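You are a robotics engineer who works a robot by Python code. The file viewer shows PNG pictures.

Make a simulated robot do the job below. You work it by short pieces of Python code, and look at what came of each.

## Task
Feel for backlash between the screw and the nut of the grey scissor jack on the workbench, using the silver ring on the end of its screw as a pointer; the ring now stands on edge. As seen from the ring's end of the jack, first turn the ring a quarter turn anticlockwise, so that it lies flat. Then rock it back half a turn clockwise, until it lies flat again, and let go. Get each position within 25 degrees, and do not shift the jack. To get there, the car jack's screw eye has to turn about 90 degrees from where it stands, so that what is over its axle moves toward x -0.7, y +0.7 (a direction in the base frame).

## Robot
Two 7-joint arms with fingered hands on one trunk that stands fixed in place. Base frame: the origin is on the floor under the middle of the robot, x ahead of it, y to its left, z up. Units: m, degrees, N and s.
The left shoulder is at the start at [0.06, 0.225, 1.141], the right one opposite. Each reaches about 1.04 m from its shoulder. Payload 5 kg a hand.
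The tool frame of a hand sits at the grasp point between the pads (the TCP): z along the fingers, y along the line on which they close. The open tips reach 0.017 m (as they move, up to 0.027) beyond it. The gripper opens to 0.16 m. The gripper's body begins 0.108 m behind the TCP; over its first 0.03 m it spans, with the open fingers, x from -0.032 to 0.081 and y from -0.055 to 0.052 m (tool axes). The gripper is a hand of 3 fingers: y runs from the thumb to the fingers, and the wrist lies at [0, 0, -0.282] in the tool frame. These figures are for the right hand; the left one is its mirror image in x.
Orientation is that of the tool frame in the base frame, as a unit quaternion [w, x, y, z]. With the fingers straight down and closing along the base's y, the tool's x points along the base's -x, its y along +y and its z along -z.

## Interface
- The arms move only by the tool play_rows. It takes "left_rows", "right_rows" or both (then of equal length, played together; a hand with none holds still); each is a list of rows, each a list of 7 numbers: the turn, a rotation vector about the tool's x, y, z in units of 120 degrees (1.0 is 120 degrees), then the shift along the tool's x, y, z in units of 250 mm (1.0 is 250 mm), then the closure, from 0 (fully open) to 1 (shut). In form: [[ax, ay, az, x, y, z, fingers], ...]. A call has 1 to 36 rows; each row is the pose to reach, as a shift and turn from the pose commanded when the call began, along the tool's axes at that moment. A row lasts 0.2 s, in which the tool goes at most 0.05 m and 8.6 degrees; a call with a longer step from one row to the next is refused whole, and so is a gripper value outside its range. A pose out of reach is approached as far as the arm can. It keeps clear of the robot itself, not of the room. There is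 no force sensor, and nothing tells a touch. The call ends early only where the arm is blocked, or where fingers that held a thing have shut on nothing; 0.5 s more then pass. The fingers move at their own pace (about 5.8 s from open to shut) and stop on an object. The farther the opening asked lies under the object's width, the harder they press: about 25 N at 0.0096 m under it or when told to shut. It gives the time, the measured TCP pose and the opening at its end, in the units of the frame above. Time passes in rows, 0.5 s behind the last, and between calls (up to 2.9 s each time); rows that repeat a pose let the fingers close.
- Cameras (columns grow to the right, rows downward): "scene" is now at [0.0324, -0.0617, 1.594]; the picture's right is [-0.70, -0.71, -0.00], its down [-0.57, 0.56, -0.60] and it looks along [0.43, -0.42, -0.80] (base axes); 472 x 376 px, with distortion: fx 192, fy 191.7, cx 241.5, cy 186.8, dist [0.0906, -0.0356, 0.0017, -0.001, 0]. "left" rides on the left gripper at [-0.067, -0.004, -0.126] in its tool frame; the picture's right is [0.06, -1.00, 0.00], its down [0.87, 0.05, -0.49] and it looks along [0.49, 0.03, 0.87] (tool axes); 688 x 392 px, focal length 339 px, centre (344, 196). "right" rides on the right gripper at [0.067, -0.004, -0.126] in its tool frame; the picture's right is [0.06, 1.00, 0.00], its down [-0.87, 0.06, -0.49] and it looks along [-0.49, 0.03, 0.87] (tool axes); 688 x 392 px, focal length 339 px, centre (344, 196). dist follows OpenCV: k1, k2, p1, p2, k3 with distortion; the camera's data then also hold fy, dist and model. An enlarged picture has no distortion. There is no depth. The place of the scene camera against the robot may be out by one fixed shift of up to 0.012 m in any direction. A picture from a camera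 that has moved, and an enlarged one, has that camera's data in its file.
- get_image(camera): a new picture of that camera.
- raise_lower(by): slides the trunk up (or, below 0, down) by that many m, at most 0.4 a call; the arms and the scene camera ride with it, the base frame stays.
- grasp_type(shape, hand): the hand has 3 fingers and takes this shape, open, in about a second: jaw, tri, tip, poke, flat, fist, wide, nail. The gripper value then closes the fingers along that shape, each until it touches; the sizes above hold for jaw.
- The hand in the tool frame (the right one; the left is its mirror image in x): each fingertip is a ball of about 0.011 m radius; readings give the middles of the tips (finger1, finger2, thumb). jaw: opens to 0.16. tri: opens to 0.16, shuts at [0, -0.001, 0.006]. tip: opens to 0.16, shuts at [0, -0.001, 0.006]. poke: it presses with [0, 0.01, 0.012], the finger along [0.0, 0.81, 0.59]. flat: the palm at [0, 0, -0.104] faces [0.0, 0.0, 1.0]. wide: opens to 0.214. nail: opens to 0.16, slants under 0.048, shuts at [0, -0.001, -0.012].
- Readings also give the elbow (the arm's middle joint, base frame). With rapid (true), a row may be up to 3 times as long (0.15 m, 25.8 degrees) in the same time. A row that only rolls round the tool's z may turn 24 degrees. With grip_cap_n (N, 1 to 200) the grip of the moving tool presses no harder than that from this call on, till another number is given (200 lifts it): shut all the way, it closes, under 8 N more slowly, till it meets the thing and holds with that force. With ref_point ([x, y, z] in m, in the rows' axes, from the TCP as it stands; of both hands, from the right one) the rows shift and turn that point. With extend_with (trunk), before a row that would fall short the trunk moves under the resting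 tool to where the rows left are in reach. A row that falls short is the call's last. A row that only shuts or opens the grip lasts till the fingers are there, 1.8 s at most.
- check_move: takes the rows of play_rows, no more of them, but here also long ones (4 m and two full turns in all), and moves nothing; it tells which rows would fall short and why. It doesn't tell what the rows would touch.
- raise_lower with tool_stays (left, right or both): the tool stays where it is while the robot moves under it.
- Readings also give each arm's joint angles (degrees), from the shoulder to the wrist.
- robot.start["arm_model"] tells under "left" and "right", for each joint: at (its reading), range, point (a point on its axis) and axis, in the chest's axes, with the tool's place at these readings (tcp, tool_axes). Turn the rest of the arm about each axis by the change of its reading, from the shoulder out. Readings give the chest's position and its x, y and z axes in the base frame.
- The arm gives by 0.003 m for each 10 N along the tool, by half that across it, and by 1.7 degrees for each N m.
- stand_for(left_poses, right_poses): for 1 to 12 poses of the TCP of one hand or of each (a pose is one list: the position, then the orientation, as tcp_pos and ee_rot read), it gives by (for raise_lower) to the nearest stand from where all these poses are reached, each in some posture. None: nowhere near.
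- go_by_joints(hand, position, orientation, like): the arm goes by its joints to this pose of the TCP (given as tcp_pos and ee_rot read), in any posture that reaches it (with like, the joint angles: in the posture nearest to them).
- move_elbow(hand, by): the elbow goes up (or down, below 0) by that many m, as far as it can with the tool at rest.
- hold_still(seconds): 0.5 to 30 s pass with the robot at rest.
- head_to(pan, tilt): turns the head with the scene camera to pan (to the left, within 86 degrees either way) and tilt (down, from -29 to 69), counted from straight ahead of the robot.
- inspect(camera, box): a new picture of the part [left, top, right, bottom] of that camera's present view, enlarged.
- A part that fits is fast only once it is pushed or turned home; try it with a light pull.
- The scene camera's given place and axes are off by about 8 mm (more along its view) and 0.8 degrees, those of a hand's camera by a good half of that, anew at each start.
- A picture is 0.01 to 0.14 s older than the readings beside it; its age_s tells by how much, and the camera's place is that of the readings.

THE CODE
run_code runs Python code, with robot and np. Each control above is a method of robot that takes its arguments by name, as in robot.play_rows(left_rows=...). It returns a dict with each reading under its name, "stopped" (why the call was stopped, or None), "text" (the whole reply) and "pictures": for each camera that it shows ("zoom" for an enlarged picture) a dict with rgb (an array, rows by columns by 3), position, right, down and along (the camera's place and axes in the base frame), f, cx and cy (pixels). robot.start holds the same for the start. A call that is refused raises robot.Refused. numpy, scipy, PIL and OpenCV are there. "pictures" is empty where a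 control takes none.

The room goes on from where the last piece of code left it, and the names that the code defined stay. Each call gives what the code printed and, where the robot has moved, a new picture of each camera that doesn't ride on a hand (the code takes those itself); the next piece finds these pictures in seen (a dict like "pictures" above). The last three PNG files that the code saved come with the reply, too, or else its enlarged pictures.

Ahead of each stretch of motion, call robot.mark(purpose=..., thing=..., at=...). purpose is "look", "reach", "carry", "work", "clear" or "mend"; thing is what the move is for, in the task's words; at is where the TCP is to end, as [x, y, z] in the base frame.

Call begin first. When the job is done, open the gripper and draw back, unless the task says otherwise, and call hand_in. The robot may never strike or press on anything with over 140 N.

Request:
begin()

```text
The code runs in /workdir/runs/start0.
time_s: 0.0
left_tcp_pos: [0.5232, -0.0956, 1.1105]
left_ee_rot: [0.001, 0.0, 1.0, 0.0]
left_width: 0.16
left_shape: jaw
left_fingertips: [[-0.0148, 0.091, 0.0067], [0.0145, 0.0913, 0.0056], [-0.0006, -0.0917, 0.0051]]
left_joint angles: [-46.0, 39.9, -9.6, 83.3, -34.0, 82.9, 108.6]
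left_elbow: [0.2641, 0.1291, 1.4773]
right_tcp_pos: [0.4211, -0.5074, 1.1328]
right_ee_rot: [0.001, 0.001, 1.0, 0.0]
right_width: 0.16
right_shape: jaw
right_fingertips: [[0.0144, 0.09, 0.0073], [-0.0143, 0.0893, 0.0067], [-0.0002, -0.0921, 0.005]]
right_joint angles: [18.4, 1.2, -7.2, 102.7, -42.2, 80.7, -132.7]
right_elbow: [0.0996, -0.3828, 1.5106]
trunk travel left (down, up): [-0.529, 0.061]
chest position: [0.0018, 0.0006, 1.1404]
chest axes: [[1.0, 0.0, -0.0001], [0.0, 1.0, 0.0001], [0.0001, -0.0001, 1.0]]
head pan, tilt: [-44.6, 53.1]
at 0 s; pictures: scene
```

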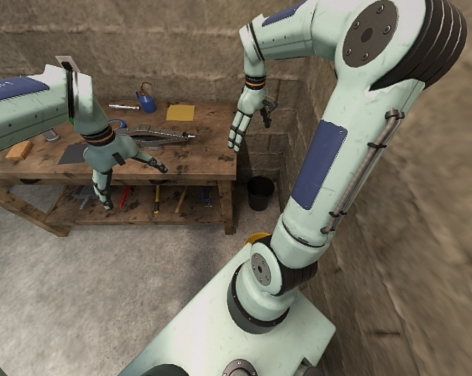

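```python
from PIL import Image
import json
print(robot.start.keys())
print(robot.start['text'])
print(robot.start['arm_model'])
p=robot.start['pictures']['scene']
print({k:v for k,v in p.items() if k!='rgb'})
z=robot.inspect(camera='scene',box=[100,90,220,180])
zs=z['pictures']['zoom']
print({k:v for k,v in zs.items() if k!='rgb'}, zs['rgb'].shape)
Image.fromarray(zs['rgb']).save('z.png')
l=robot.get_image(camera='left')['pictures']['left']; Image.fromarray(l['rgb']).save('l.png')
r=robot.get_image(camera='right')['pictures']['right']; Image.fromarray(r['rgb']).save('r.png')
for q in (l,r): print({k:v for k,v in q.items() if k!='rgb'})
```

```text
dict_keys(['stopped', 'text', 'time_s', 'left_tcp_pos', 'left_ee_rot', 'left_width', 'left_shape', 'left_fingertips', 'left_joint angles', 'left_elbow', 'right_tcp_pos', 'right_ee_rot', 'right_width', 'right_shape', 'right_fingertips', 'right_joint angles', 'right_elbow', 'trunk travel left (down, up)', 'chest position', 'chest axes', 'head pan, tilt', 'pictures', 'arm_model'])
time_s: 0.0
left_tcp_pos: [0.5232, -0.0956, 1.1105]
left_ee_rot: [0.001, 0.0, 1.0, 0.0]
left_width: 0.16
left_shape: jaw
left_fingertips: [[-0.0148, 0.091, 0.0067], [0.0145, 0.0913, 0.0056], [-0.0006, -0.0917, 0.0051]]
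left_joint angles: [-46.0, 39.9, -9.6, 83.3, -34.0, 82.9, 108.6]
left_elbow: [0.2641, 0.1291, 1.4773]
right_tcp_pos: [0.4211, -0.5074, 1.1328]
right_ee_rot: [0.001, 0.001, 1.0, 0.0]
right_width: 0.16
right_shape: jaw
right_fingertips: [[0.0144, 0.09, 0.0073], [-0.0143, 0.0893, 0.0067], [-0.0002, -0.0921, 0.005]]
right_joint angles: [18.4, 1.2, -7.2, 102.7, -42.2, 80.7, -132.7]
right_elbow: [0.0996, -0.3828, 1.5106]
trunk travel left (down, up): [-0.529, 0.061]
chest position: [0.0018, 0.0006, 1.1404]
chest axes: [[1.0, 0.0, -0.0001], [0.0, 1.0, 0.0001], [0.0001, -0.0001, 1.0]]
head pan, tilt: [-44.6, 53.1]
{'left': {'at': [-46.01, 39.88, -9.63, 83.35, -34.01, 82.91, 108.64], 'range': [[-129.0, 129.0], [-84.0, 118.0], [-147.0, 147.0], [2.0, 147.0], [-164.0, 164.0], [-164.0, 164.0], [-172.0, 172.0]], 'point': [[0.0599, 0.1664, -0.1604], [0.0599, 0.225, 0.0001], [0.1136, 0.2045, 0.106], [0.2639, 0.1326, 0.3357], [0.3566, 0.057, 0.3331], [0.5231, -0.0954, 0.2509], [0.5232, -0.0954, 0.1809]], 'axis': [[-0.0001, 0.343, 0.9393], [0.7194, 0.6524, -0.2382], [-0.4453, 0.1701, -0.8791], [0.6202, 0.7668, -0.1658], [-0.6931, 0.6345, 0.3421], [0.2765, 0.8207, 0.5001], [-0.0006, 0.0003, 1.0]], 'slides': [False, False, False, False, False, False, False], 'tcp': [0.5233, -0.0955, -0.0309], 'tool_axes': [[-1.0, 0.0, -0.0006], [0.0, 1.0, -0.0003], [0.0006, -0.0003, -1.0]]}, 'right': {'at': [18.43, 1.22, -7.2, 102.72, -42.24, 80.73, -132.65], 'range': [[-129.0, 129.0], [-84.0, 118.0], [-147.0, 147.0], [2.0, 147.0], [-164.0, 164.0], [-164.0, 164.0], [-172.0, 172.0]], 'point': [[0.0599, -0.1661, -0.1603], [0.0599, -0.2247, 0.0001], [0.0624, -0.2667, 0.113], [0.1031, -0.3804, 0.3699], [0.2105, -0.4324, 0.3622], [0.4207, -0.5074, 0.2732], [0.4208, -0.5074, 0.2032]], 'axis': [[0.0001, 0.3428, -0.9394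], [0.3161, 0.8912, 0.3252], [0.0202, -0.349, 0.9369], [0.4325, 0.8479, 0.3066], [0.8749, -0.3124, -0.3702], [0.5878, 0.6367, -0.4991], [0.001, 0.0007, -1.0]], 'slides': [False, False, False, False, False, False, False], 'tcp': [0.421, -0.5072, -0.0085], 'tool_axes': [[-1.0, 0.0009, -0.001], [0.0009, 1.0, 0.0007], [0.001, 0.0007, -1.0]]}}
{'position': array([ 0.0324, -0.0617,  1.594 ]), 'right': array([-7.019e-01, -7.123e-01, -1.000e-04]), 'down': array([-0.5698,  0.5616, -0.6   ]), 'along': array([ 0.4274, -0.4211, -0.8   ]), 'f': 192.0, 'cx': 241.5, 'cy': 186.8, 'fy': 191.7, 'dist': array([ 0.0906, -0.0356,  0.0017, -0.001 ,  0.    ]), 'model': 'radial', 'age_s': 0.052}
{'position': array([ 0.0324, -0.0617,  1.594 ]), 'right': array([-7.019e-01, -7.123e-01, -1.000e-04]), 'down': array([-0.5698,  0.5616, -0.6   ]), 'along': array([ 0.4274, -0.4211, -0.8   ]), 'f': 786.7, 'cx': 558.0, 'cy': 396.7, 'age_s': 0.052} (376, 472, 3)
{'position': array([ 0.5914, -0.1003,  1.2349]), 'right': array([-0.0613, -0.9982,  0.0015]), 'down': array([-0.8705,  0.0541,  0.4893]), 'along': array([-0.4885,  0.0287, -0.8721]), 'f': 338.6, 'cx': 344.0, 'cy': 196.0, 'age_s': 0.033}
{'position': array([ 0.3549, -0.5106,  1.258 ]), 'right': array([-6.090e-02,  9.981e-01,  5.000e-04]), 'down': array([0.869 , 0.0527, 0.492 ]), 'along': array([ 0.491 ,  0.0304, -0.8706]), 'f': 338.6, 'cx': 344.0, 'cy': 196.0, 'age_s': 0.039}
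at 0 s; pictures: z.png, l.png, r.png
```

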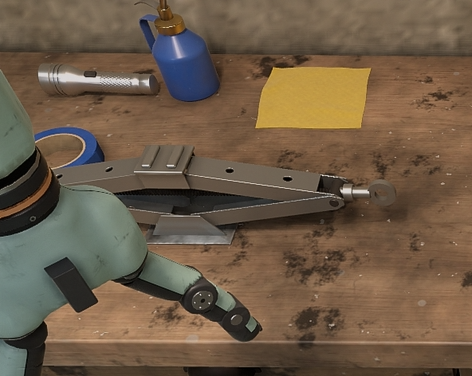

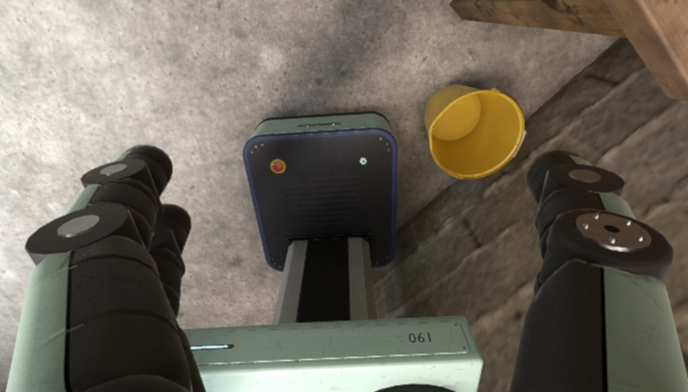

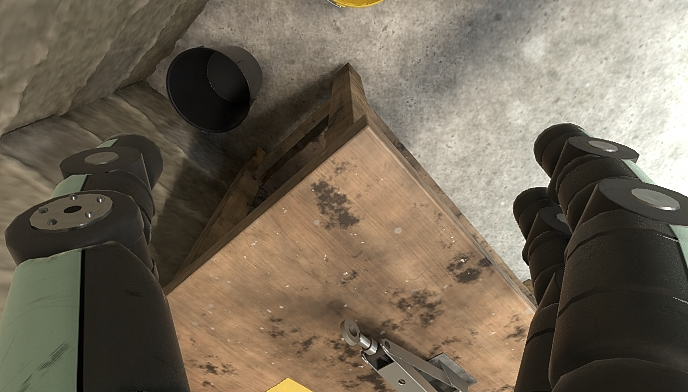

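```python
zs=robot.inspect(camera='scene',box=[165,118,210,154])['pictures']['zoom']
zr=robot.inspect(camera='right',box=[320,305,440,385])['pictures']['zoom']
zs2=robot.inspect(camera='scene',box=[110,100,200,172])['pictures']['zoom']
def info(q): print({k:v for k,v in q.items() if k!='rgb'}, q['rgb'].shape)
def save(q,n,s=2):
    im=Image.fromarray(q['rgb']); im.resize((im.width*s,im.height*s),Image.LANCZOS).save(n)
for q,n in ((zs,'a.png'),(zr,'b.png'),(zs2,'c.png')): info(q); save(q,n)
```

```text
{'position': array([ 0.0324, -0.0617,  1.594 ]), 'right': array([-7.019e-01, -7.123e-01, -1.000e-04]), 'down': array([-0.5698,  0.5616, -0.6   ]), 'along': array([ 0.4274, -0.4211, -0.8   ]), 'f': 2024.8, 'cx': 797.0, 'cy': 718.2, 'age_s': 0.052} (376, 472, 3)
{'position': array([ 0.3549, -0.5106,  1.258 ]), 'right': array([-6.090e-02,  9.981e-01,  5.000e-04]), 'down': array([0.869 , 0.0527, 0.492 ]), 'along': array([ 0.491 ,  0.0304, -0.8706]), 'f': 1659.3, 'cx': 167.6, 'cy': -534.1, 'age_s': 0.039} (392, 688, 3)
{'position': array([ 0.0324, -0.0617,  1.594 ]), 'right': array([-7.019e-01, -7.123e-01, -1.000e-04]), 'down': array([-0.5698,  0.5616, -0.6   ]), 'along': array([ 0.4274, -0.4211, -0.8   ]), 'f': 1019.4, 'cx': 681.2, 'cy': 453.2, 'age_s': 0.052} (376, 472, 3)
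at 0 s; pictures: a.png, b.png, c.png
```

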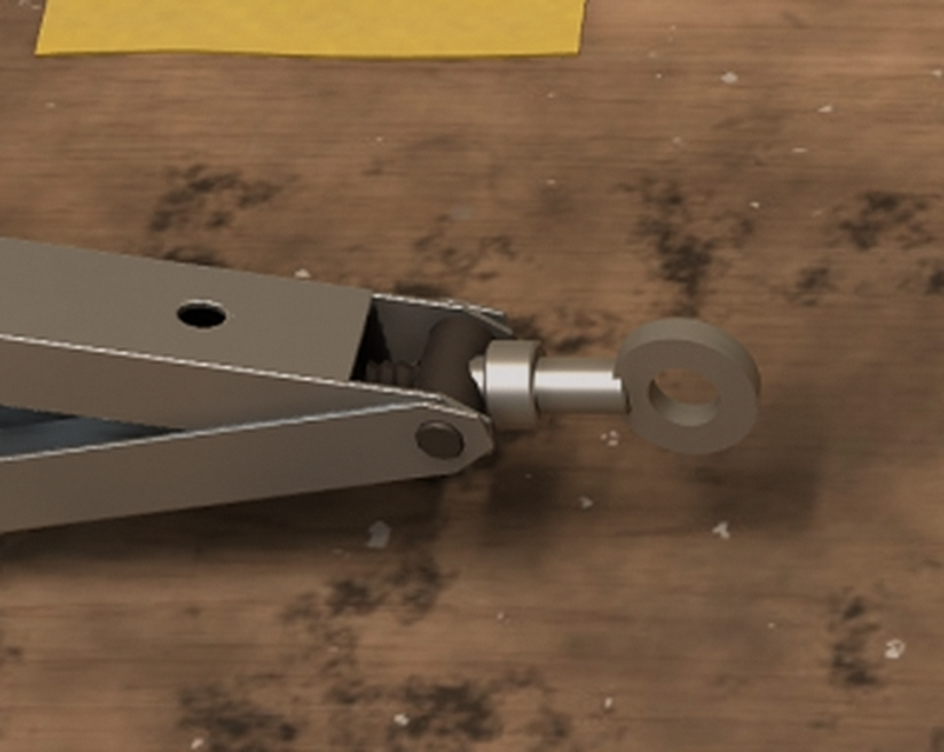

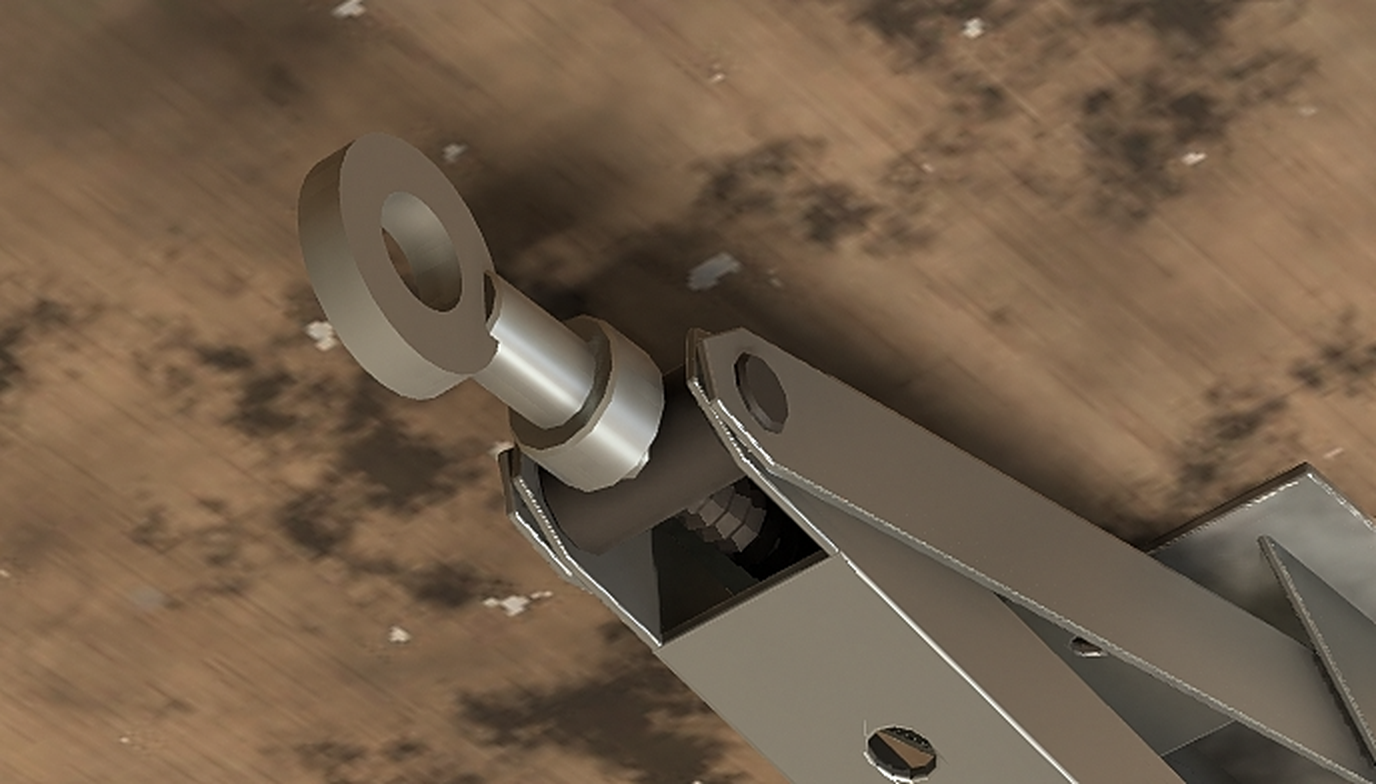

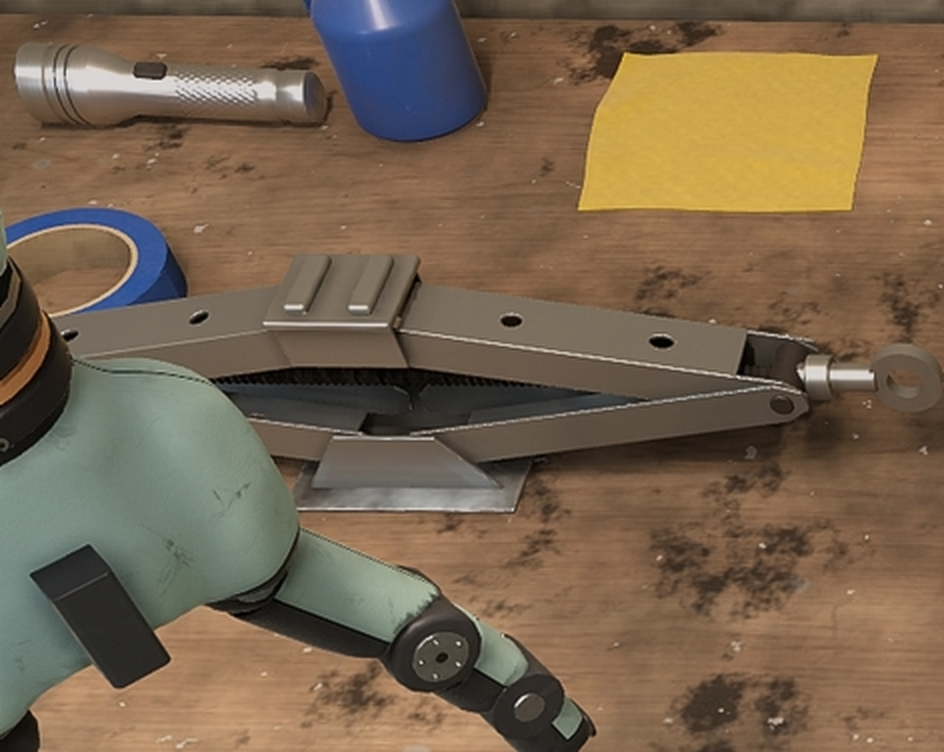

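```python
def ray(q,u,v,s=1):
    u=(u+0.5)/s-0.5; v=(v+0.5)/s-0.5
    d=q['along']+q['right']*(u-q['cx'])/q['f']+q['down']*(v-q['cy'])/q['f']
    return q['position'],d/np.linalg.norm(d)
def tri(*rs):
    A=np.zeros((3,3));b=np.zeros(3)
    for o,d in rs:
        M=np.eye(3)-np.outer(d,d);A+=M;b+=M@o
    p=np.linalg.solve(A,b)
    return p,[round(float(np.linalg.norm(np.cross(p-o,d))),4) for o,d in rs]
def onz(r,z):
    o,d=r; return o+d*(z-o[2])/d[2]
def proj(q,p,s=1):
    d=np.asarray(p)-q['position']; w=d@q['along']
    return np.stack([(q['cx']+q['f']*(d@q['right'])/w+.5)*s-.5,(q['cy']+q['f']*(d@q['down'])/w+.5)*s-.5],-1)
np.set_printoptions(precision=4,suppress=True)
P={'ring':((685,396),(421,252)),'pin':((438,440),(762,392)),'hole':((202,314),(901,754)),
's1':((378,535),(714,270)),'s2':((722,530),(349,8)),'s3':((586,502),(454,153)),'c1':((352,381),(836,553)),'c2':((372,292),(660,648))}
for k,(a,b) in P.items(): print(k,tri(ray(zs,*a,2),ray(zr,*b,2)))
print('basecorner',tri(ray(zs2,516,511,2),ray(zr,1306,466,2)))
zr2=robot.inspect(camera='right',box=[330,300,490,392])['pictures']['zoom']; info(zr2); save(zr2,'a.png')
zs3=robot.inspect(camera='scene',box=[150,40,350,230])['pictures']['zoom']; info(zs3); save(zs3,'b.png')
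save(r,'c.png')
```

```text
ring (array([ 0.7713, -0.4733,  0.9313]), [0.0078, 0.0078])
pin (array([ 0.8003, -0.419 ,  0.9314]), [0.0081, 0.0081])
hole (array([ 0.8566, -0.3929,  0.9526]), [0.0079, 0.0079])
s1 (array([ 0.8434, -0.4156,  0.8759]), [0.009, 0.009])
s2 (array([ 0.7829, -0.4827,  0.8753]), [0.0083, 0.0083])
s3 (array([ 0.8164, -0.463 ,  0.8757]), [0.0086, 0.0086])
c1 (array([ 0.8151, -0.4078,  0.9474]), [0.0079, 0.0079])
c2 (array([ 0.8425, -0.4317,  0.9459]), [0.008, 0.008])
basecorner (array([ 0.886 , -0.3034,  0.879 ]), [0.0092, 0.0092])
{'position': array([ 0.3549, -0.5106,  1.258 ]), 'right': array([-0.0609,  0.9981,  0.0005]), 'down': array([0.869 , 0.0527, 0.492 ]), 'along': array([ 0.491 ,  0.0304, -0.8706]), 'f': 1442.8, 'cx': 62.8, 'cy': -443.1, 'age_s': 0.039} (392, 688, 3)
{'position': array([ 0.0324, -0.0617,  1.594 ]), 'right': array([-0.7019, -0.7123, -0.0001]), 'down': array([-0.5698,  0.5616, -0.6   ]), 'along': array([ 0.4274, -0.4211, -0.8   ]), 'f': 390.4, 'cx': 219.2, 'cy': 288.8, 'age_s': 0.052} (376, 472, 3)
at 0 s; pictures: a.png, b.png, c.png
```

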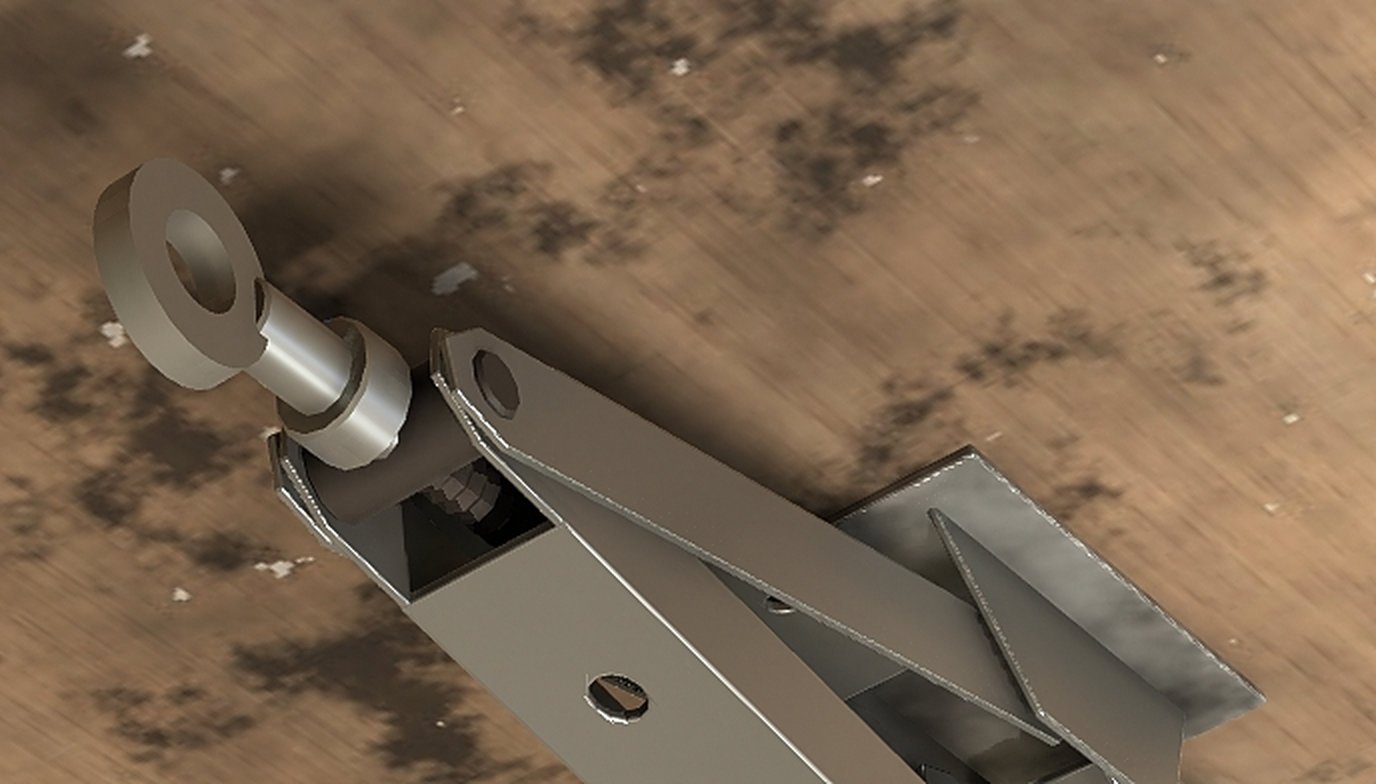

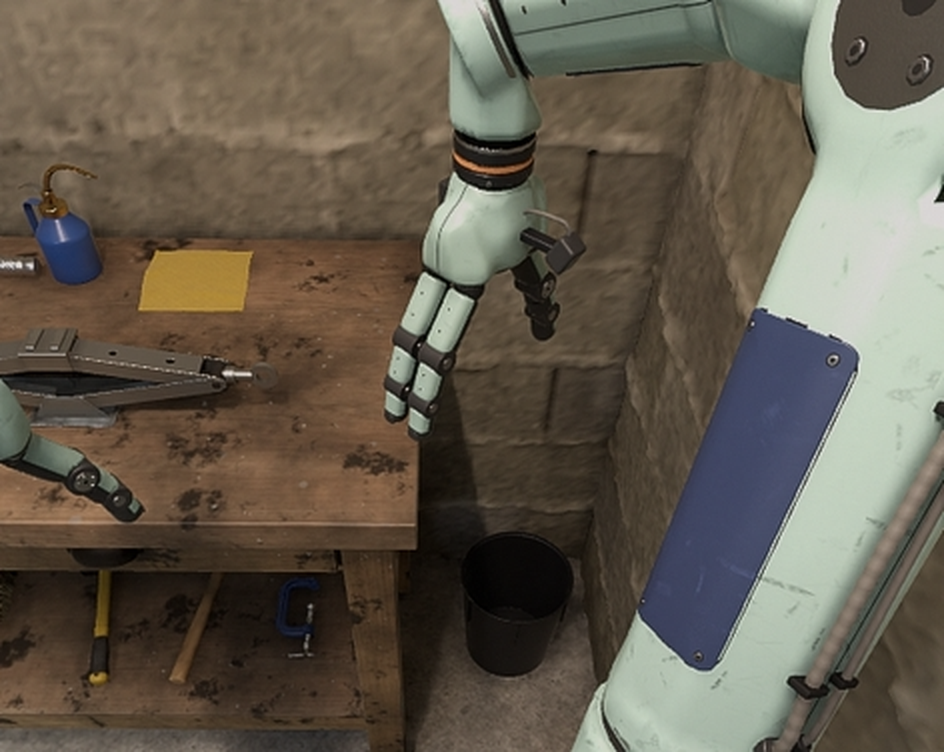

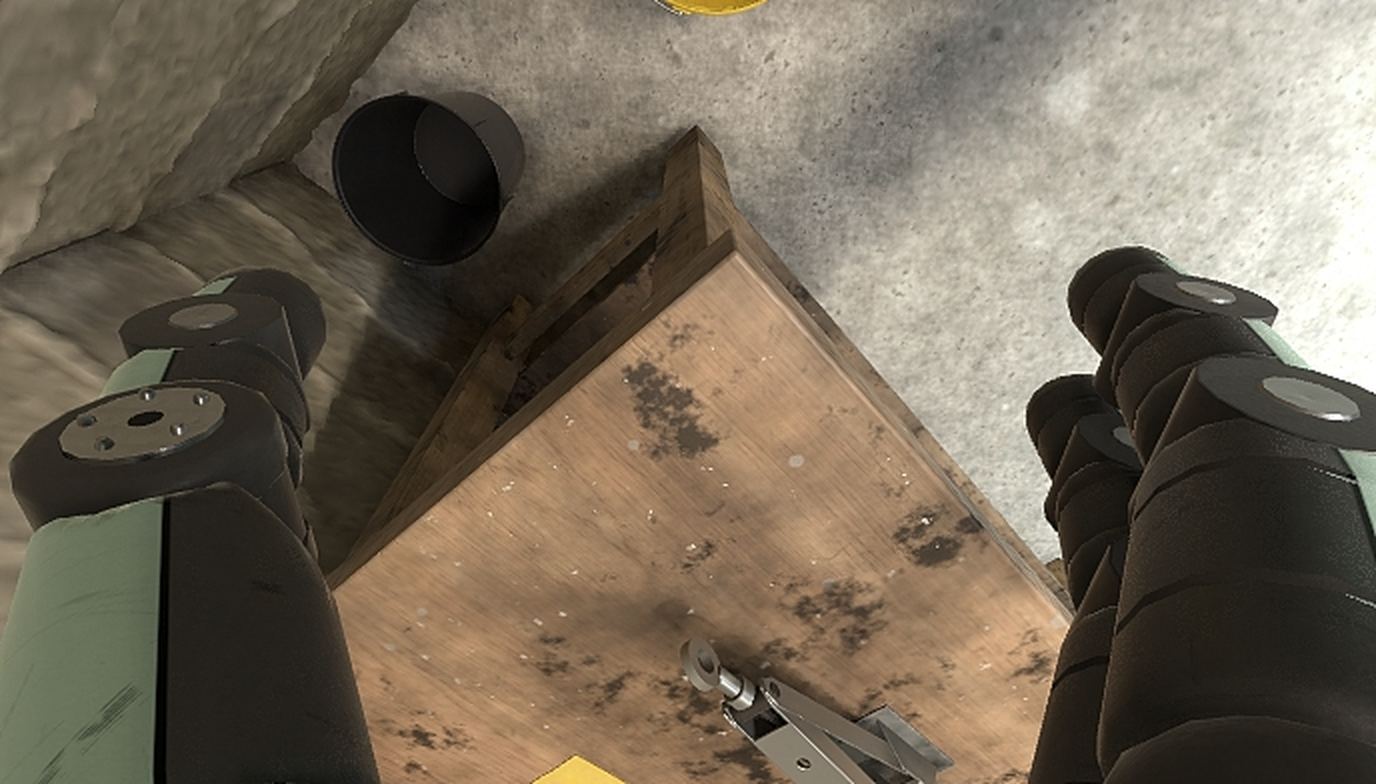

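```python
from scipy.spatial.transform import Rotation as Rot, Slerp
from scipy.optimize import least_squares
def ang(a,b): d=b-a; return np.degrees(np.arctan2(d[1],d[0])),np.linalg.norm(d)
print(ang(onz(ray(zr2,972,448,2),.879),onz(ray(zr2,1266,700,2),.879)))
print(ang(onz(ray(zs2,516,511,2),.879),onz(ray(zs2,300,509,2),.879)))
print('holes',onz(ray(zs2,511,320,2),.965),onz(ray(zs2,198,317,2),.965),ang(onz(ray(zs2,511,320,2),.965),onz(ray(zs2,198,317,2),.965)))
print('bench corner',onz(ray(r,735,252,2),.875),onz(ray(r,335,590,2),.875),onz(ray(r,1068,620,2),.875))
print('wall floor',onz(ray(r,290,160,2),0),onz(ray(r,415,0,2),0),onz(ray(r,480,330,2),0))
print('wall floor (left cam)',onz(ray(l,400,255,1),0),onz(ray(l,620,42,1),0))
AM=robot.start['arm_model']['right']
def fk(q,chest=np.array([0.0018,0.0006,1.1404]),m=AM):
    Rr=np.eye(3);t=np.zeros(3);pts=[]
    for i in range(7):
        a=np.array(m['axis'][i]);a/=np.linalg.norm(a);p=np.array(m['point'][i])
        pts.append(Rr@p+t+chest)
        Ri=Rot.from_rotvec(a*np.radians(q[i]-m['at'][i])).as_matrix()
        t=Rr@(p-Ri@p)+t;Rr=Rr@Ri
    return Rr@np.array(m['tcp'])+t+chest,Rr@np.array(m['tool_axes']).T,np.array(pts)
print(fk(AM['at']))
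def quat(M): x=Rot.from_matrix(M).as_quat(); return [float(x[3]),*map(float,x[:3])]
def mat(q): return Rot.from_quat([*q[1:],q[0]]).as_matrix()
def toolR(phi,yaw=45,th=8,b0=12):
    # phi>0: clockwise seen from ring end (right-handed about axis a that points into the jack)
    a=np.array([np.cos(np.radians(yaw)),np.sin(np.radians(yaw)),0]);x=np.array([0,0,1.]);y=np.cross(a,x)
    B=np.stack([x,y,a],1)
    return B@Rot.from_euler('ZYX',[phi,-th,-b0*np.sin(np.radians(phi))],degrees=True).as_matrix()
for ph in (-90,0,90): print(ph,toolR(ph).T)
C=np.array([0.775,-0.477,0.931])
print(robot.stand_for(right_poses=[[*C,*quat(toolR(ph))] for ph in (-90,-45,0,45,90)])['text'])
lo,hi=np.array(AM['range']).T
def ik(p,M,q0,chest=np.array([0.0018,0.0006,1.1404]),w=1e-4):
    def f(q):
        pp,MM,_=fk(q,chest)
        return np.r_[(pp-p)*3,Rot.from_matrix(MM@M.T).as_rotvec(),w*(q-q0)]
    s=least_squares(f,np.clip(q0,lo+.01,hi-.01),bounds=(lo,hi));return s.x,np.linalg.norm(s.fun[:6])
rng=np.random.default_rng(0)
for i in range(14):
    q0=np.array(AM['at']) if i==0 else rng.uniform(lo,hi)
    q,e=ik(C,toolR(0),q0,w=1e-5)
    if e<2e-3: print(q.round(0),round(e,4),fk(q)[2][3])
```

```text
(np.float64(45.29458018526969), np.float64(0.11511283018863377))
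(np.float64(44.641521245542314), np.float64(0.11132634630018642))
holes [ 0.9196 -0.3476  0.965 ] [ 1.0299 -0.2391  0.965 ] (np.float64(44.541753497097616), np.float64(0.15479523302874276))
bench corner [ 0.4756 -0.4759  0.875 ] [ 0.7636 -0.7608  0.875 ] [ 0.7617 -0.1806  0.875 ]
wall floor [ 0.6313 -1.2063  0.    ] [ 0.3679 -0.9494  0.    ] [ 0.9447 -0.8975  0.    ]
wall floor (left cam) [-0.4296 -0.2996  0.    ] [ 0.4304 -1.0146  0.    ]
(array([ 0.4228, -0.5066,  1.1319]), array([[-1.    ,  0.0009,  0.001 ],
       [ 0.0009,  1.    ,  0.0007],
       [-0.001 ,  0.0007, -1.    ]]), array([[ 0.0617, -0.1655,  0.9801],
       [ 0.0617, -0.2241,  1.1405],
       [ 0.0642, -0.2661,  1.2534],
       [ 0.1049, -0.3798,  1.5103],
       [ 0.2123, -0.4318,  1.5026],
       [ 0.4225, -0.5068,  1.4136],
       [ 0.4226, -0.5068,  1.3436]]))
-90 [[-0.6018  0.7986  0.    ]
 [ 0.166   0.1251  0.9781]
 [ 0.7812  0.5887 -0.2079]]
0 [[ 0.0984  0.0984  0.9903]
 [ 0.7071 -0.7071  0.    ]
 [ 0.7002  0.7002 -0.1392]]
90 [[ 0.7986 -0.6018  0.    ]
 [-0.1251 -0.166  -0.9781]
 [ 0.5887  0.7812 -0.2079]]
by: None
[ 47.  65.   8.  55.  42.  84. -65.] 0.0 [ 0.327  -0.5263  1.1743]
[  18.   97. -105.   55.  112.  150.  -78.] 0.0 [ 0.4297 -0.36    1.0458]
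[-112.  -84. -104.   55.  -26.   65.  -27.] 0.0 [ 0.2469 -0.5707  1.049 ]
[ 68.  99. 107.  55. -68.  74. -13.] 0.0 [ 0.2484 -0.5404  0.9733]
[  21.   77.  -61.   55.  -10. -127. -172.] 0.0 [ 0.4198 -0.41    1.1479]
[ 47.  65.  10.  55. -91. -83. 164.] 0.0 [ 0.3245 -0.5287  1.1727]
[  21.   77.  -61.   55.  -10. -127. -172.] 0.0 [ 0.4198 -0.41    1.1479]
[ 46.  65.   8.  55.  43.  84. -65.] 0.0 [ 0.3277 -0.5256  1.1747]
[ 36.  66. -16.  55. -63. -98. 167.] 0.0 [ 0.364  -0.4879  1.1844]
[  62.   73.   48.   55. -134.  -68.  172.] 0.0 [ 0.2721 -0.5676  1.117 ]
at 0 s; pictures: scene
```

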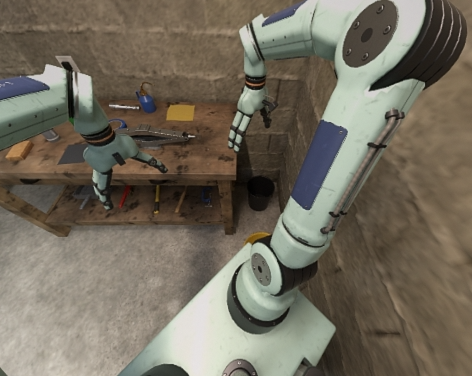

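```python
for ph in (-90,-70,-45,0,45,70,90):
    t=robot.stand_for(right_poses=[[*map(float,C),*quat(toolR(ph))]])['text']
    q,e=ik(C,toolR(ph),np.array([47,65,8,55,42,84,-65.+ph]))
    print(ph,t,q.round(0),round(e,4),fk(q)[2][3],fk(q)[2][5])
def rows_for(p0,M0,poses):
    out=[]
    for p,M,g in poses:
        out.append([*map(float,np.degrees(Rot.from_matrix(M0.T@M).as_rotvec())/120),*map(float,M0.T@(p-p0)/.25),float(g)])
    return out
p0=np.array(robot.start['right_tcp_pos']);M0=mat(robot.start['right_ee_rot'])
print(np.degrees(Rot.from_matrix(M0.T@toolR(0)).as_rotvec()))
a=np.array([.7071,.7071,0])
ps=[(C-a*.1+[0,0,.05],toolR(0),.5),(C,toolR(0),.5)]+[(C,toolR(ph),.5) for ph in (-45,-90,-45,0,45,90)]
print(robot.check_move(right_rows=rows_for(p0,M0,ps))['text'])
```

```text
-90 by: -0.1 [  46.   58.    8.   70.   54.   70. -157.] 0.0 [ 0.3139 -0.5278  1.2241] [ 0.555  -0.6428  0.9896]
-70 by: -0.1 [  45.   59.    6.   64.   47.   75. -133.] 0.0 [ 0.3223 -0.5235  1.2132] [ 0.5693 -0.6582  0.9959]
-45 by: -0.1 [  45.   63.    6.   56.   41.   82. -107.] 0.0 [ 0.3296 -0.5221  1.1881] [ 0.5813 -0.6735  0.9878]
0 by: -0.1 [ 47.  65.   8.  55.  42.  84. -65.] 0.0 [ 0.327  -0.5263  1.1743] [ 0.5777 -0.6742  0.9702]
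45 by: -0.1 [ 45.  63.   7.  57.  42.  81. -18.] 0.0 [ 0.3275 -0.5234  1.192 ] [ 0.5785 -0.6706  0.9879]
70 by: -0.1 [44. 65.  5. 50. 36. 87. 10.] 0.0 [ 0.3374 -0.5164  1.1777] [ 0.5938 -0.6826  0.996 ]
90 by: None [43. 71.  4. 38. 31. 97. 31.] 0.0001 [ 0.3484 -0.5081  1.1403] [ 0.6091 -0.697   0.9897]
[-92.5363  38.5267 106.6661]
right hand would fall short: row 8 (row 8: the arm is stretched; short by 0.002 m and 303.0 degrees; another posture of the arm reaches the last pose; with extend_with the robot looks for a place from which the rows are in reach)
right fingertips at the last pose, as now bent (base frame): [[0.779, -0.495, 0.841], [0.756, -0.477, 0.841], [0.789, -0.457, 1.019]]
at 0 s; pictures: scene
```

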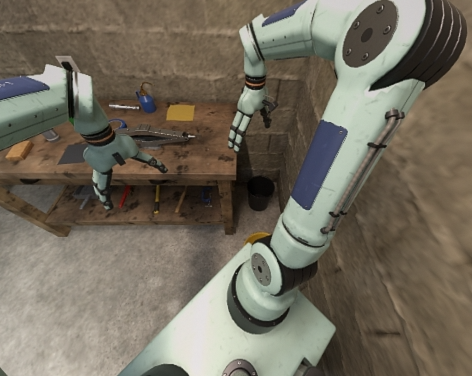

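```python
def toolP(phi,yaw=45,al=12):
    a=np.array([np.cos(np.radians(yaw)),np.sin(np.radians(yaw)),0]);x=np.array([0,0,1.]);y=np.cross(a,x)
    B=np.stack([x,y,a],1)
    return B@Rot.from_euler('YZ',[-al,phi],degrees=True).as_matrix()
def ease(n,ramp=0.25):
    t=(np.arange(n)+.5)/n; v=np.minimum(1,np.minimum(t,1-t)/ramp); v=np.sin(v*np.pi/2)
    return np.cumsum(v)/v.sum()
M1=toolP(0); p1=C-0.075*M1[:,2]+[0,0,0.008]
sl=Slerp([0,1],Rot.from_matrix([M0,M1]))
N=24
way=[(p0+(p1-p0)*s,sl(min(s,1)).as_matrix(),0.75*(i+1)/N) for i,s in enumerate(ease(N))]
q=np.array(AM['at'])
for p,M,g in way:
    q,e=ik(p,M,q); k=fk(q)[2]
    box=np.array([[x,y,z] for x in(-.035,.035) for y in(-.1,.1) for z in(-.167,.027)])@M.T+p
    print(q.round(0),round(e,4),k[3].round(2),k[5].round(2),box[:,2].min().round(3))
rows=rows_for(p0,M0,way)
print(robot.check_move(right_rows=rows+rows_for(p0,M0,[(C,toolP(ph),.75) for ph in (0,-50,-100,-45,0,50,100)]))['text'])
```

```text
[  19.    2.   -7.  102.  -42.   81. -133.] 0.0 [ 0.11 -0.38  1.51] [ 0.42 -0.51  1.41] 1.104
[  19.    3.   -8.  100.  -40.   83. -133.] 0.0 [ 0.12 -0.38  1.51] [ 0.43 -0.52  1.41] 1.097
[  20.    6.   -8.   97.  -38.   85. -133.] 0.0 [ 0.14 -0.39  1.5 ] [ 0.45 -0.53  1.4 ] 1.086
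[  21.   10.   -9.   93.  -36.   88. -132.] 0.0 [ 0.16 -0.4   1.49] [ 0.46 -0.55  1.39] 1.072
[  23.   14.  -10.   88.  -33.   92. -132.] 0.0 [ 0.18 -0.41  1.48] [ 0.48 -0.58  1.38] 1.056
[  25.   18.  -10.   83.  -30.   97. -132.] 0.0 [ 0.21 -0.42  1.46] [ 0.5  -0.6   1.37] 1.04
[  27.   23.  -10.   78.  -27.  102. -131.] 0.0 [ 0.23 -0.43  1.44] [ 0.51 -0.62  1.35] 1.024
[  29.   27.  -11.   73.  -24.  106. -129.] 0.0 [ 0.25 -0.44  1.42] [ 0.52 -0.65  1.33] 1.009
[  31.   31.  -11.   69.  -22.  110. -128.] 0.0 [ 0.26 -0.46  1.4 ] [ 0.53 -0.67  1.31] 0.995
[  33.   35.  -11.   64.  -19.  114. -125.] 0.0 [ 0.28 -0.47  1.38] [ 0.54 -0.69  1.29] 0.983
[  35.   38.  -11.   60.  -16.  117. -123.] 0.0 [ 0.29 -0.48  1.36] [ 0.55 -0.7   1.26] 0.971
[  36.   42.  -11.   57.  -12.  120. -119.] 0.0 [ 0.3  -0.49  1.34] [ 0.55 -0.72  1.24] 0.96
[  38.   45.  -11.   54.   -8.  121. -115.] 0.0 [ 0.3  -0.5   1.31] [ 0.55 -0.73  1.22] 0.951
[  39.   48.  -11.   52.   -3.  122. -111.] 0.0 [ 0.31 -0.5   1.29] [ 0.55 -0.74  1.19] 0.943
[  40.   50.  -11.   50.    2.  121. -106.] 0.0 [ 0.31 -0.51  1.28] [ 0.55 -0.75  1.17] 0.936
[  41.   53.  -12.   49.    8.  120. -100.] 0.0 [ 0.31 -0.51  1.26] [ 0.55 -0.75  1.14] 0.93
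[ 42.  54. -12.  50.  15. 118. -95.] 0.0 [ 0.32 -0.52  1.25] [ 0.54 -0.76  1.12] 0.925
[ 42.  56. -13.  51.  21. 115. -90.] 0.0 [ 0.32 -0.52  1.24] [ 0.54 -0.76  1.09] 0.922
[ 42.  57. -14.  52.  28. 111. -85.] 0.0 [ 0.32 -0.52  1.23] [ 0.54 -0.75  1.07] 0.919
[ 42.  58. -14.  54.  35. 108. -80.] 0.0 [ 0.32 -0.52  1.23] [ 0.53 -0.74  1.05] 0.917
[ 42.  58. -14.  56.  40. 104. -77.] 0.0 [ 0.33 -0.52  1.22] [ 0.53 -0.74  1.03] 0.916
[ 41.  59. -15.  58.  45. 102. -74.] 0.0 [ 0.33 -0.52  1.22] [ 0.53 -0.73  1.02] 0.915
[ 41.  59. -15.  59.  47. 100. -73.] 0.0 [ 0.33 -0.52  1.22] [ 0.53 -0.73  1.02] 0.915
[ 41.  59. -15.  59.  48. 100. -72.] 0.0 [ 0.33 -0.51  1.22] [ 0.53 -0.72  1.01] 0.915
right hand would fall short: row 30 (row 30: the arm is stretched; short by 0.003 m and 287.0 degrees; another posture of the arm reaches the last pose; with extend_with the robot looks for a place from which the rows are in reach)
right fingertips at the last pose, as now bent (base frame): [[0.765, -0.484, 0.84], [0.745, -0.463, 0.845], [0.803, -0.471, 1.018]]
at 0 s; pictures: scene
```

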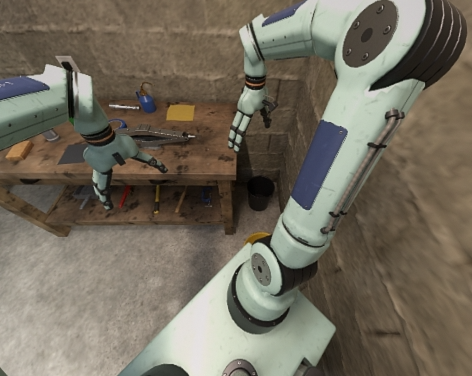

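```python
def rows_for(p0,M0,poses):
    out=[];prev=np.zeros(3)
    for p,M,g in poses:
        v=np.degrees(Rot.from_matrix(M0.T@M).as_rotvec());n=np.linalg.norm(v)
        if n>1:
            w=v*(n-360)/n
            if np.linalg.norm(w-prev)<np.linalg.norm(v-prev): v=w
        prev=v
        out.append([*map(float,v/120),*map(float,M0.T@(p-p0)/.25),float(g)])
    return out
print(robot.check_move(right_rows=rows_for(p0,M0,way+[(C,toolP(ph),.75) for ph in (0,-50,-100,-45,0,25,50,75,100)]))['text'])
print(robot.stand_for(right_poses=[[*map(float,C),*quat(toolP(ph))] for ph in (-90,0,90)])['text'])
```

```text
every row is in reach
right fingertips at the last pose, as now bent (base frame): [[0.765, -0.484, 0.84], [0.745, -0.463, 0.845], [0.803, -0.471, 1.018]]
by: -0.1
at 0 s; pictures: scene
```

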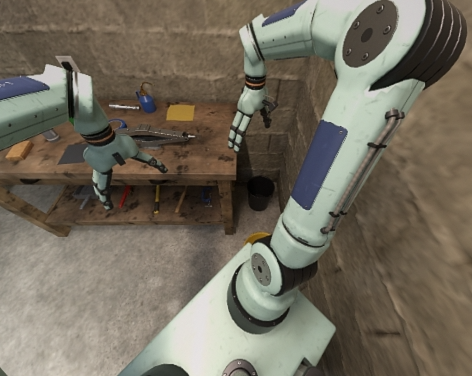

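```python
V0={}
for n,b in dict(t1=[260,270,460,384],t2=[280,160,500,290],t3=[180,270,380,384],th=[50,120,190,200],f=[490,110,670,240]).items():
    V0[n]=robot.inspect(camera='right',box=b)['pictures']['zoom']
V0['ring']=zr;V0['ring2']=zr2;V0['full']=r
S0=robot.start
robot.mark(purpose='reach',thing='silver ring on the end of the jack screw',at=[float(v) for v in p1])
S1=robot.play_rows(right_rows=rows_for(p0,M0,way))
print(S1['text'])
r1=robot.get_image(camera='right')['pictures']['right']; save(r1,'a.png'); info(r1)
s1=robot.inspect(camera='scene',box=[170,90,290,186])['pictures']['zoom']; save(s1,'b.png'); info(s1)
```

```text
time_s: 5.3
left_tcp_pos: [0.5234, -0.0959, 1.1103]
left_ee_rot: [0.001, 0.0, 1.0, 0.0]
left_width: 0.16
left_shape: jaw
left_fingertips: [[-0.0148, 0.091, 0.0067], [0.0145, 0.0913, 0.0056], [-0.0006, -0.0917, 0.0051]]
left_joint angles: [-46.0, 39.9, -9.6, 83.4, -34.0, 82.8, 108.7]
left_elbow: [0.2641, 0.1291, 1.4773]
right_tcp_pos: [0.7229, -0.5288, 0.954]
right_ee_rot: [-0.241, 0.718, 0.298, 0.581]
right_width: 0.0426
right_shape: jaw
right_fingertips: [[0.0154, 0.0312, 0.0052], [-0.0148, 0.0314, 0.0061], [-0.0002, -0.0322, 0.0038]]
right_joint angles: [40.6, 59.1, -15.3, 59.2, 48.7, 99.9, -72.6]
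right_elbow: [0.3286, -0.5133, 1.2218]
right joints allow a turn about the tool's z of: [260.0, -150.0]
trunk travel left (down, up): [-0.529, 0.061]
chest position: [0.0019, 0.0005, 1.1408]
chest axes: [[1.0, 0.0, -0.0002], [0.0, 1.0, 0.0002], [0.0002, -0.0002, 1.0]]
head pan, tilt: [-44.6, 53.1]
{'position': array([ 0.6436, -0.6005,  1.0457]), 'right': array([ 0.7156, -0.6958,  0.0614]), 'down': array([-0.4287, -0.507 , -0.7478]), 'along': array([ 0.5515,  0.5087, -0.6611]), 'f': 338.6, 'cx': 344.0, 'cy': 196.0, 'age_s': 0.043} (392, 688, 3)
{'position': array([ 0.0326, -0.0618,  1.5944]), 'right': array([-0.7019, -0.7122, -0.0001]), 'down': array([-0.5698,  0.5616, -0.5999]), 'along': array([ 0.4273, -0.4211, -0.8001]), 'f': 761.9, 'cx': 280.2, 'cy': 378.6, 'age_s': 0.022} (376, 472, 3)
at 5 s; pictures: scene, a.png, b.png
```

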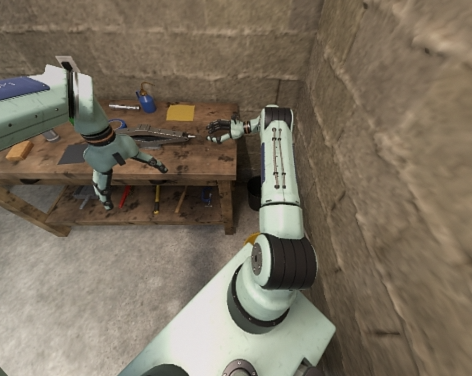

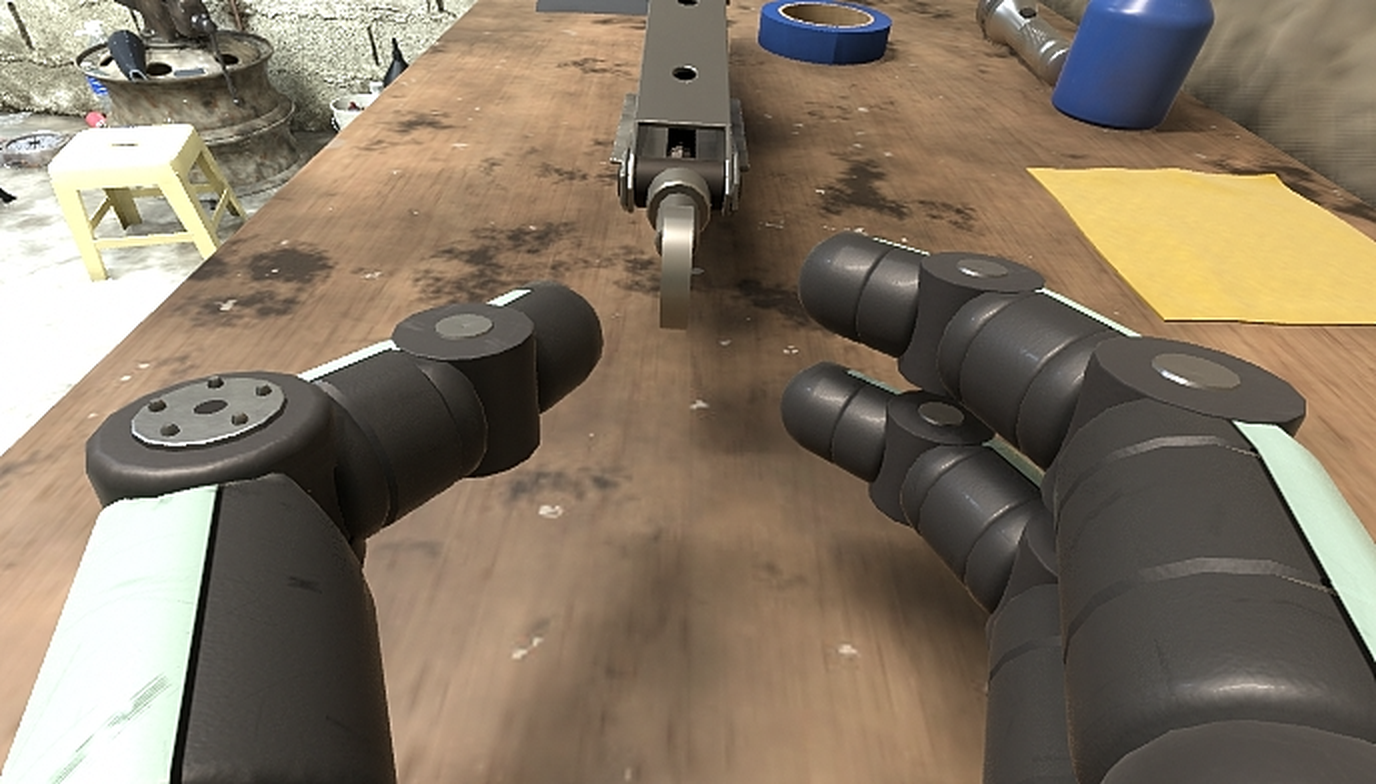

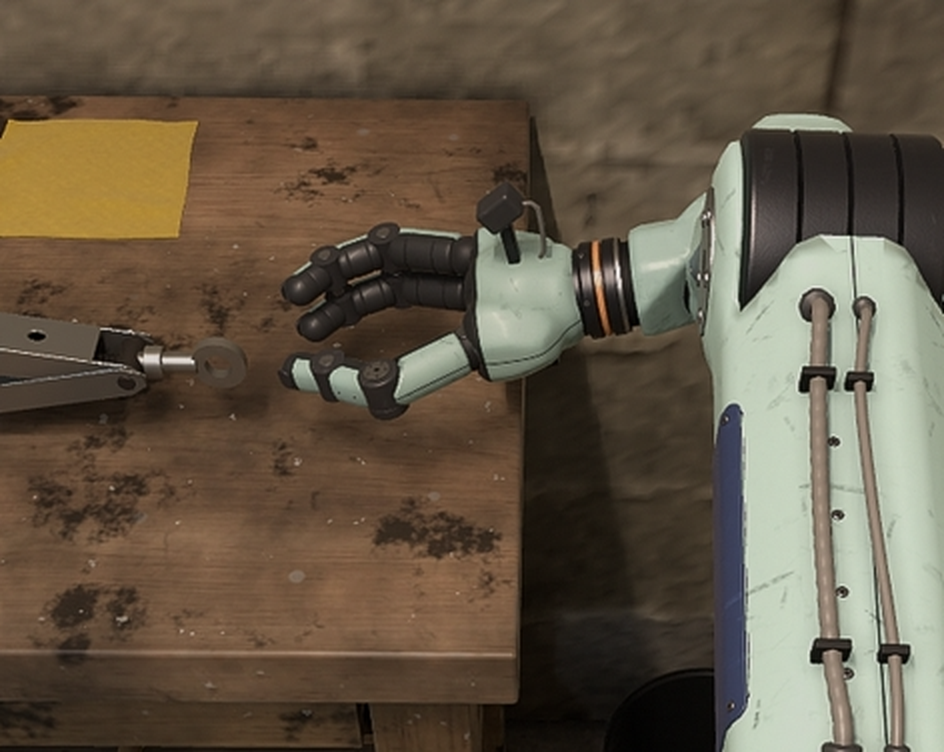

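```python
V1={'full':r1}
for n,b in dict(ring=[240,50,440,170],tips=[240,105,460,235],tab=[170,90,450,250]).items():
    V1[n]=robot.inspect(camera='right',box=b)['pictures']['zoom']
s1b=robot.inspect(camera='scene',box=[180,112,236,156])['pictures']['zoom']
# exact tool pose from the camera data
def camR(q): return np.stack([q['right'],q['down'],q['along']],1)
Rtc=M0.T@camR(r); ttc=M0.T@(r['position']-p0); print(Rtc,ttc)
def toolpose(S,q):
    return np.array(S['right_tcp_pos']),Rot.from_matrix(camR(q)@Rtc.T).as_matrix()
pT1,MT1=toolpose(S1,r1); print(MT1, np.degrees(Rot.from_matrix(M1.T@MT1).as_rotvec()), MT1.T@(r1['position']-pT1))
tips1=np.array(S1['right_fingertips'])@MT1.T+pT1
print('hand',proj(V1['tips'],tips1,2),'scene',proj(s1b,tips1,2))
save(V1['ring'],'a.png');save(V1['tips'],'b.png');save(s1b,'c.png')
```

```text
[[ 0.0629 -0.8699 -0.4892]
 [ 0.998   0.0544  0.0314]
 [-0.0006 -0.4903  0.8716]] [ 0.0659 -0.0033 -0.1253]
[[ 0.1481  0.7081  0.6904]
 [ 0.1484 -0.7061  0.6924]
 [ 0.9778 -0.0001 -0.2097]] [ 0.0823 -0.1022 -0.0094] [ 0.0673 -0.0055 -0.1236]
hand [[1142.6614  313.6189]
 [1070.7599  679.2272]
 [ 211.3838  474.8865]] scene [[519.2215 282.9709]
 [548.3464 361.4978]
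 [519.6981 454.8581]]
at 5 s; pictures: a.png, b.png, c.png
```

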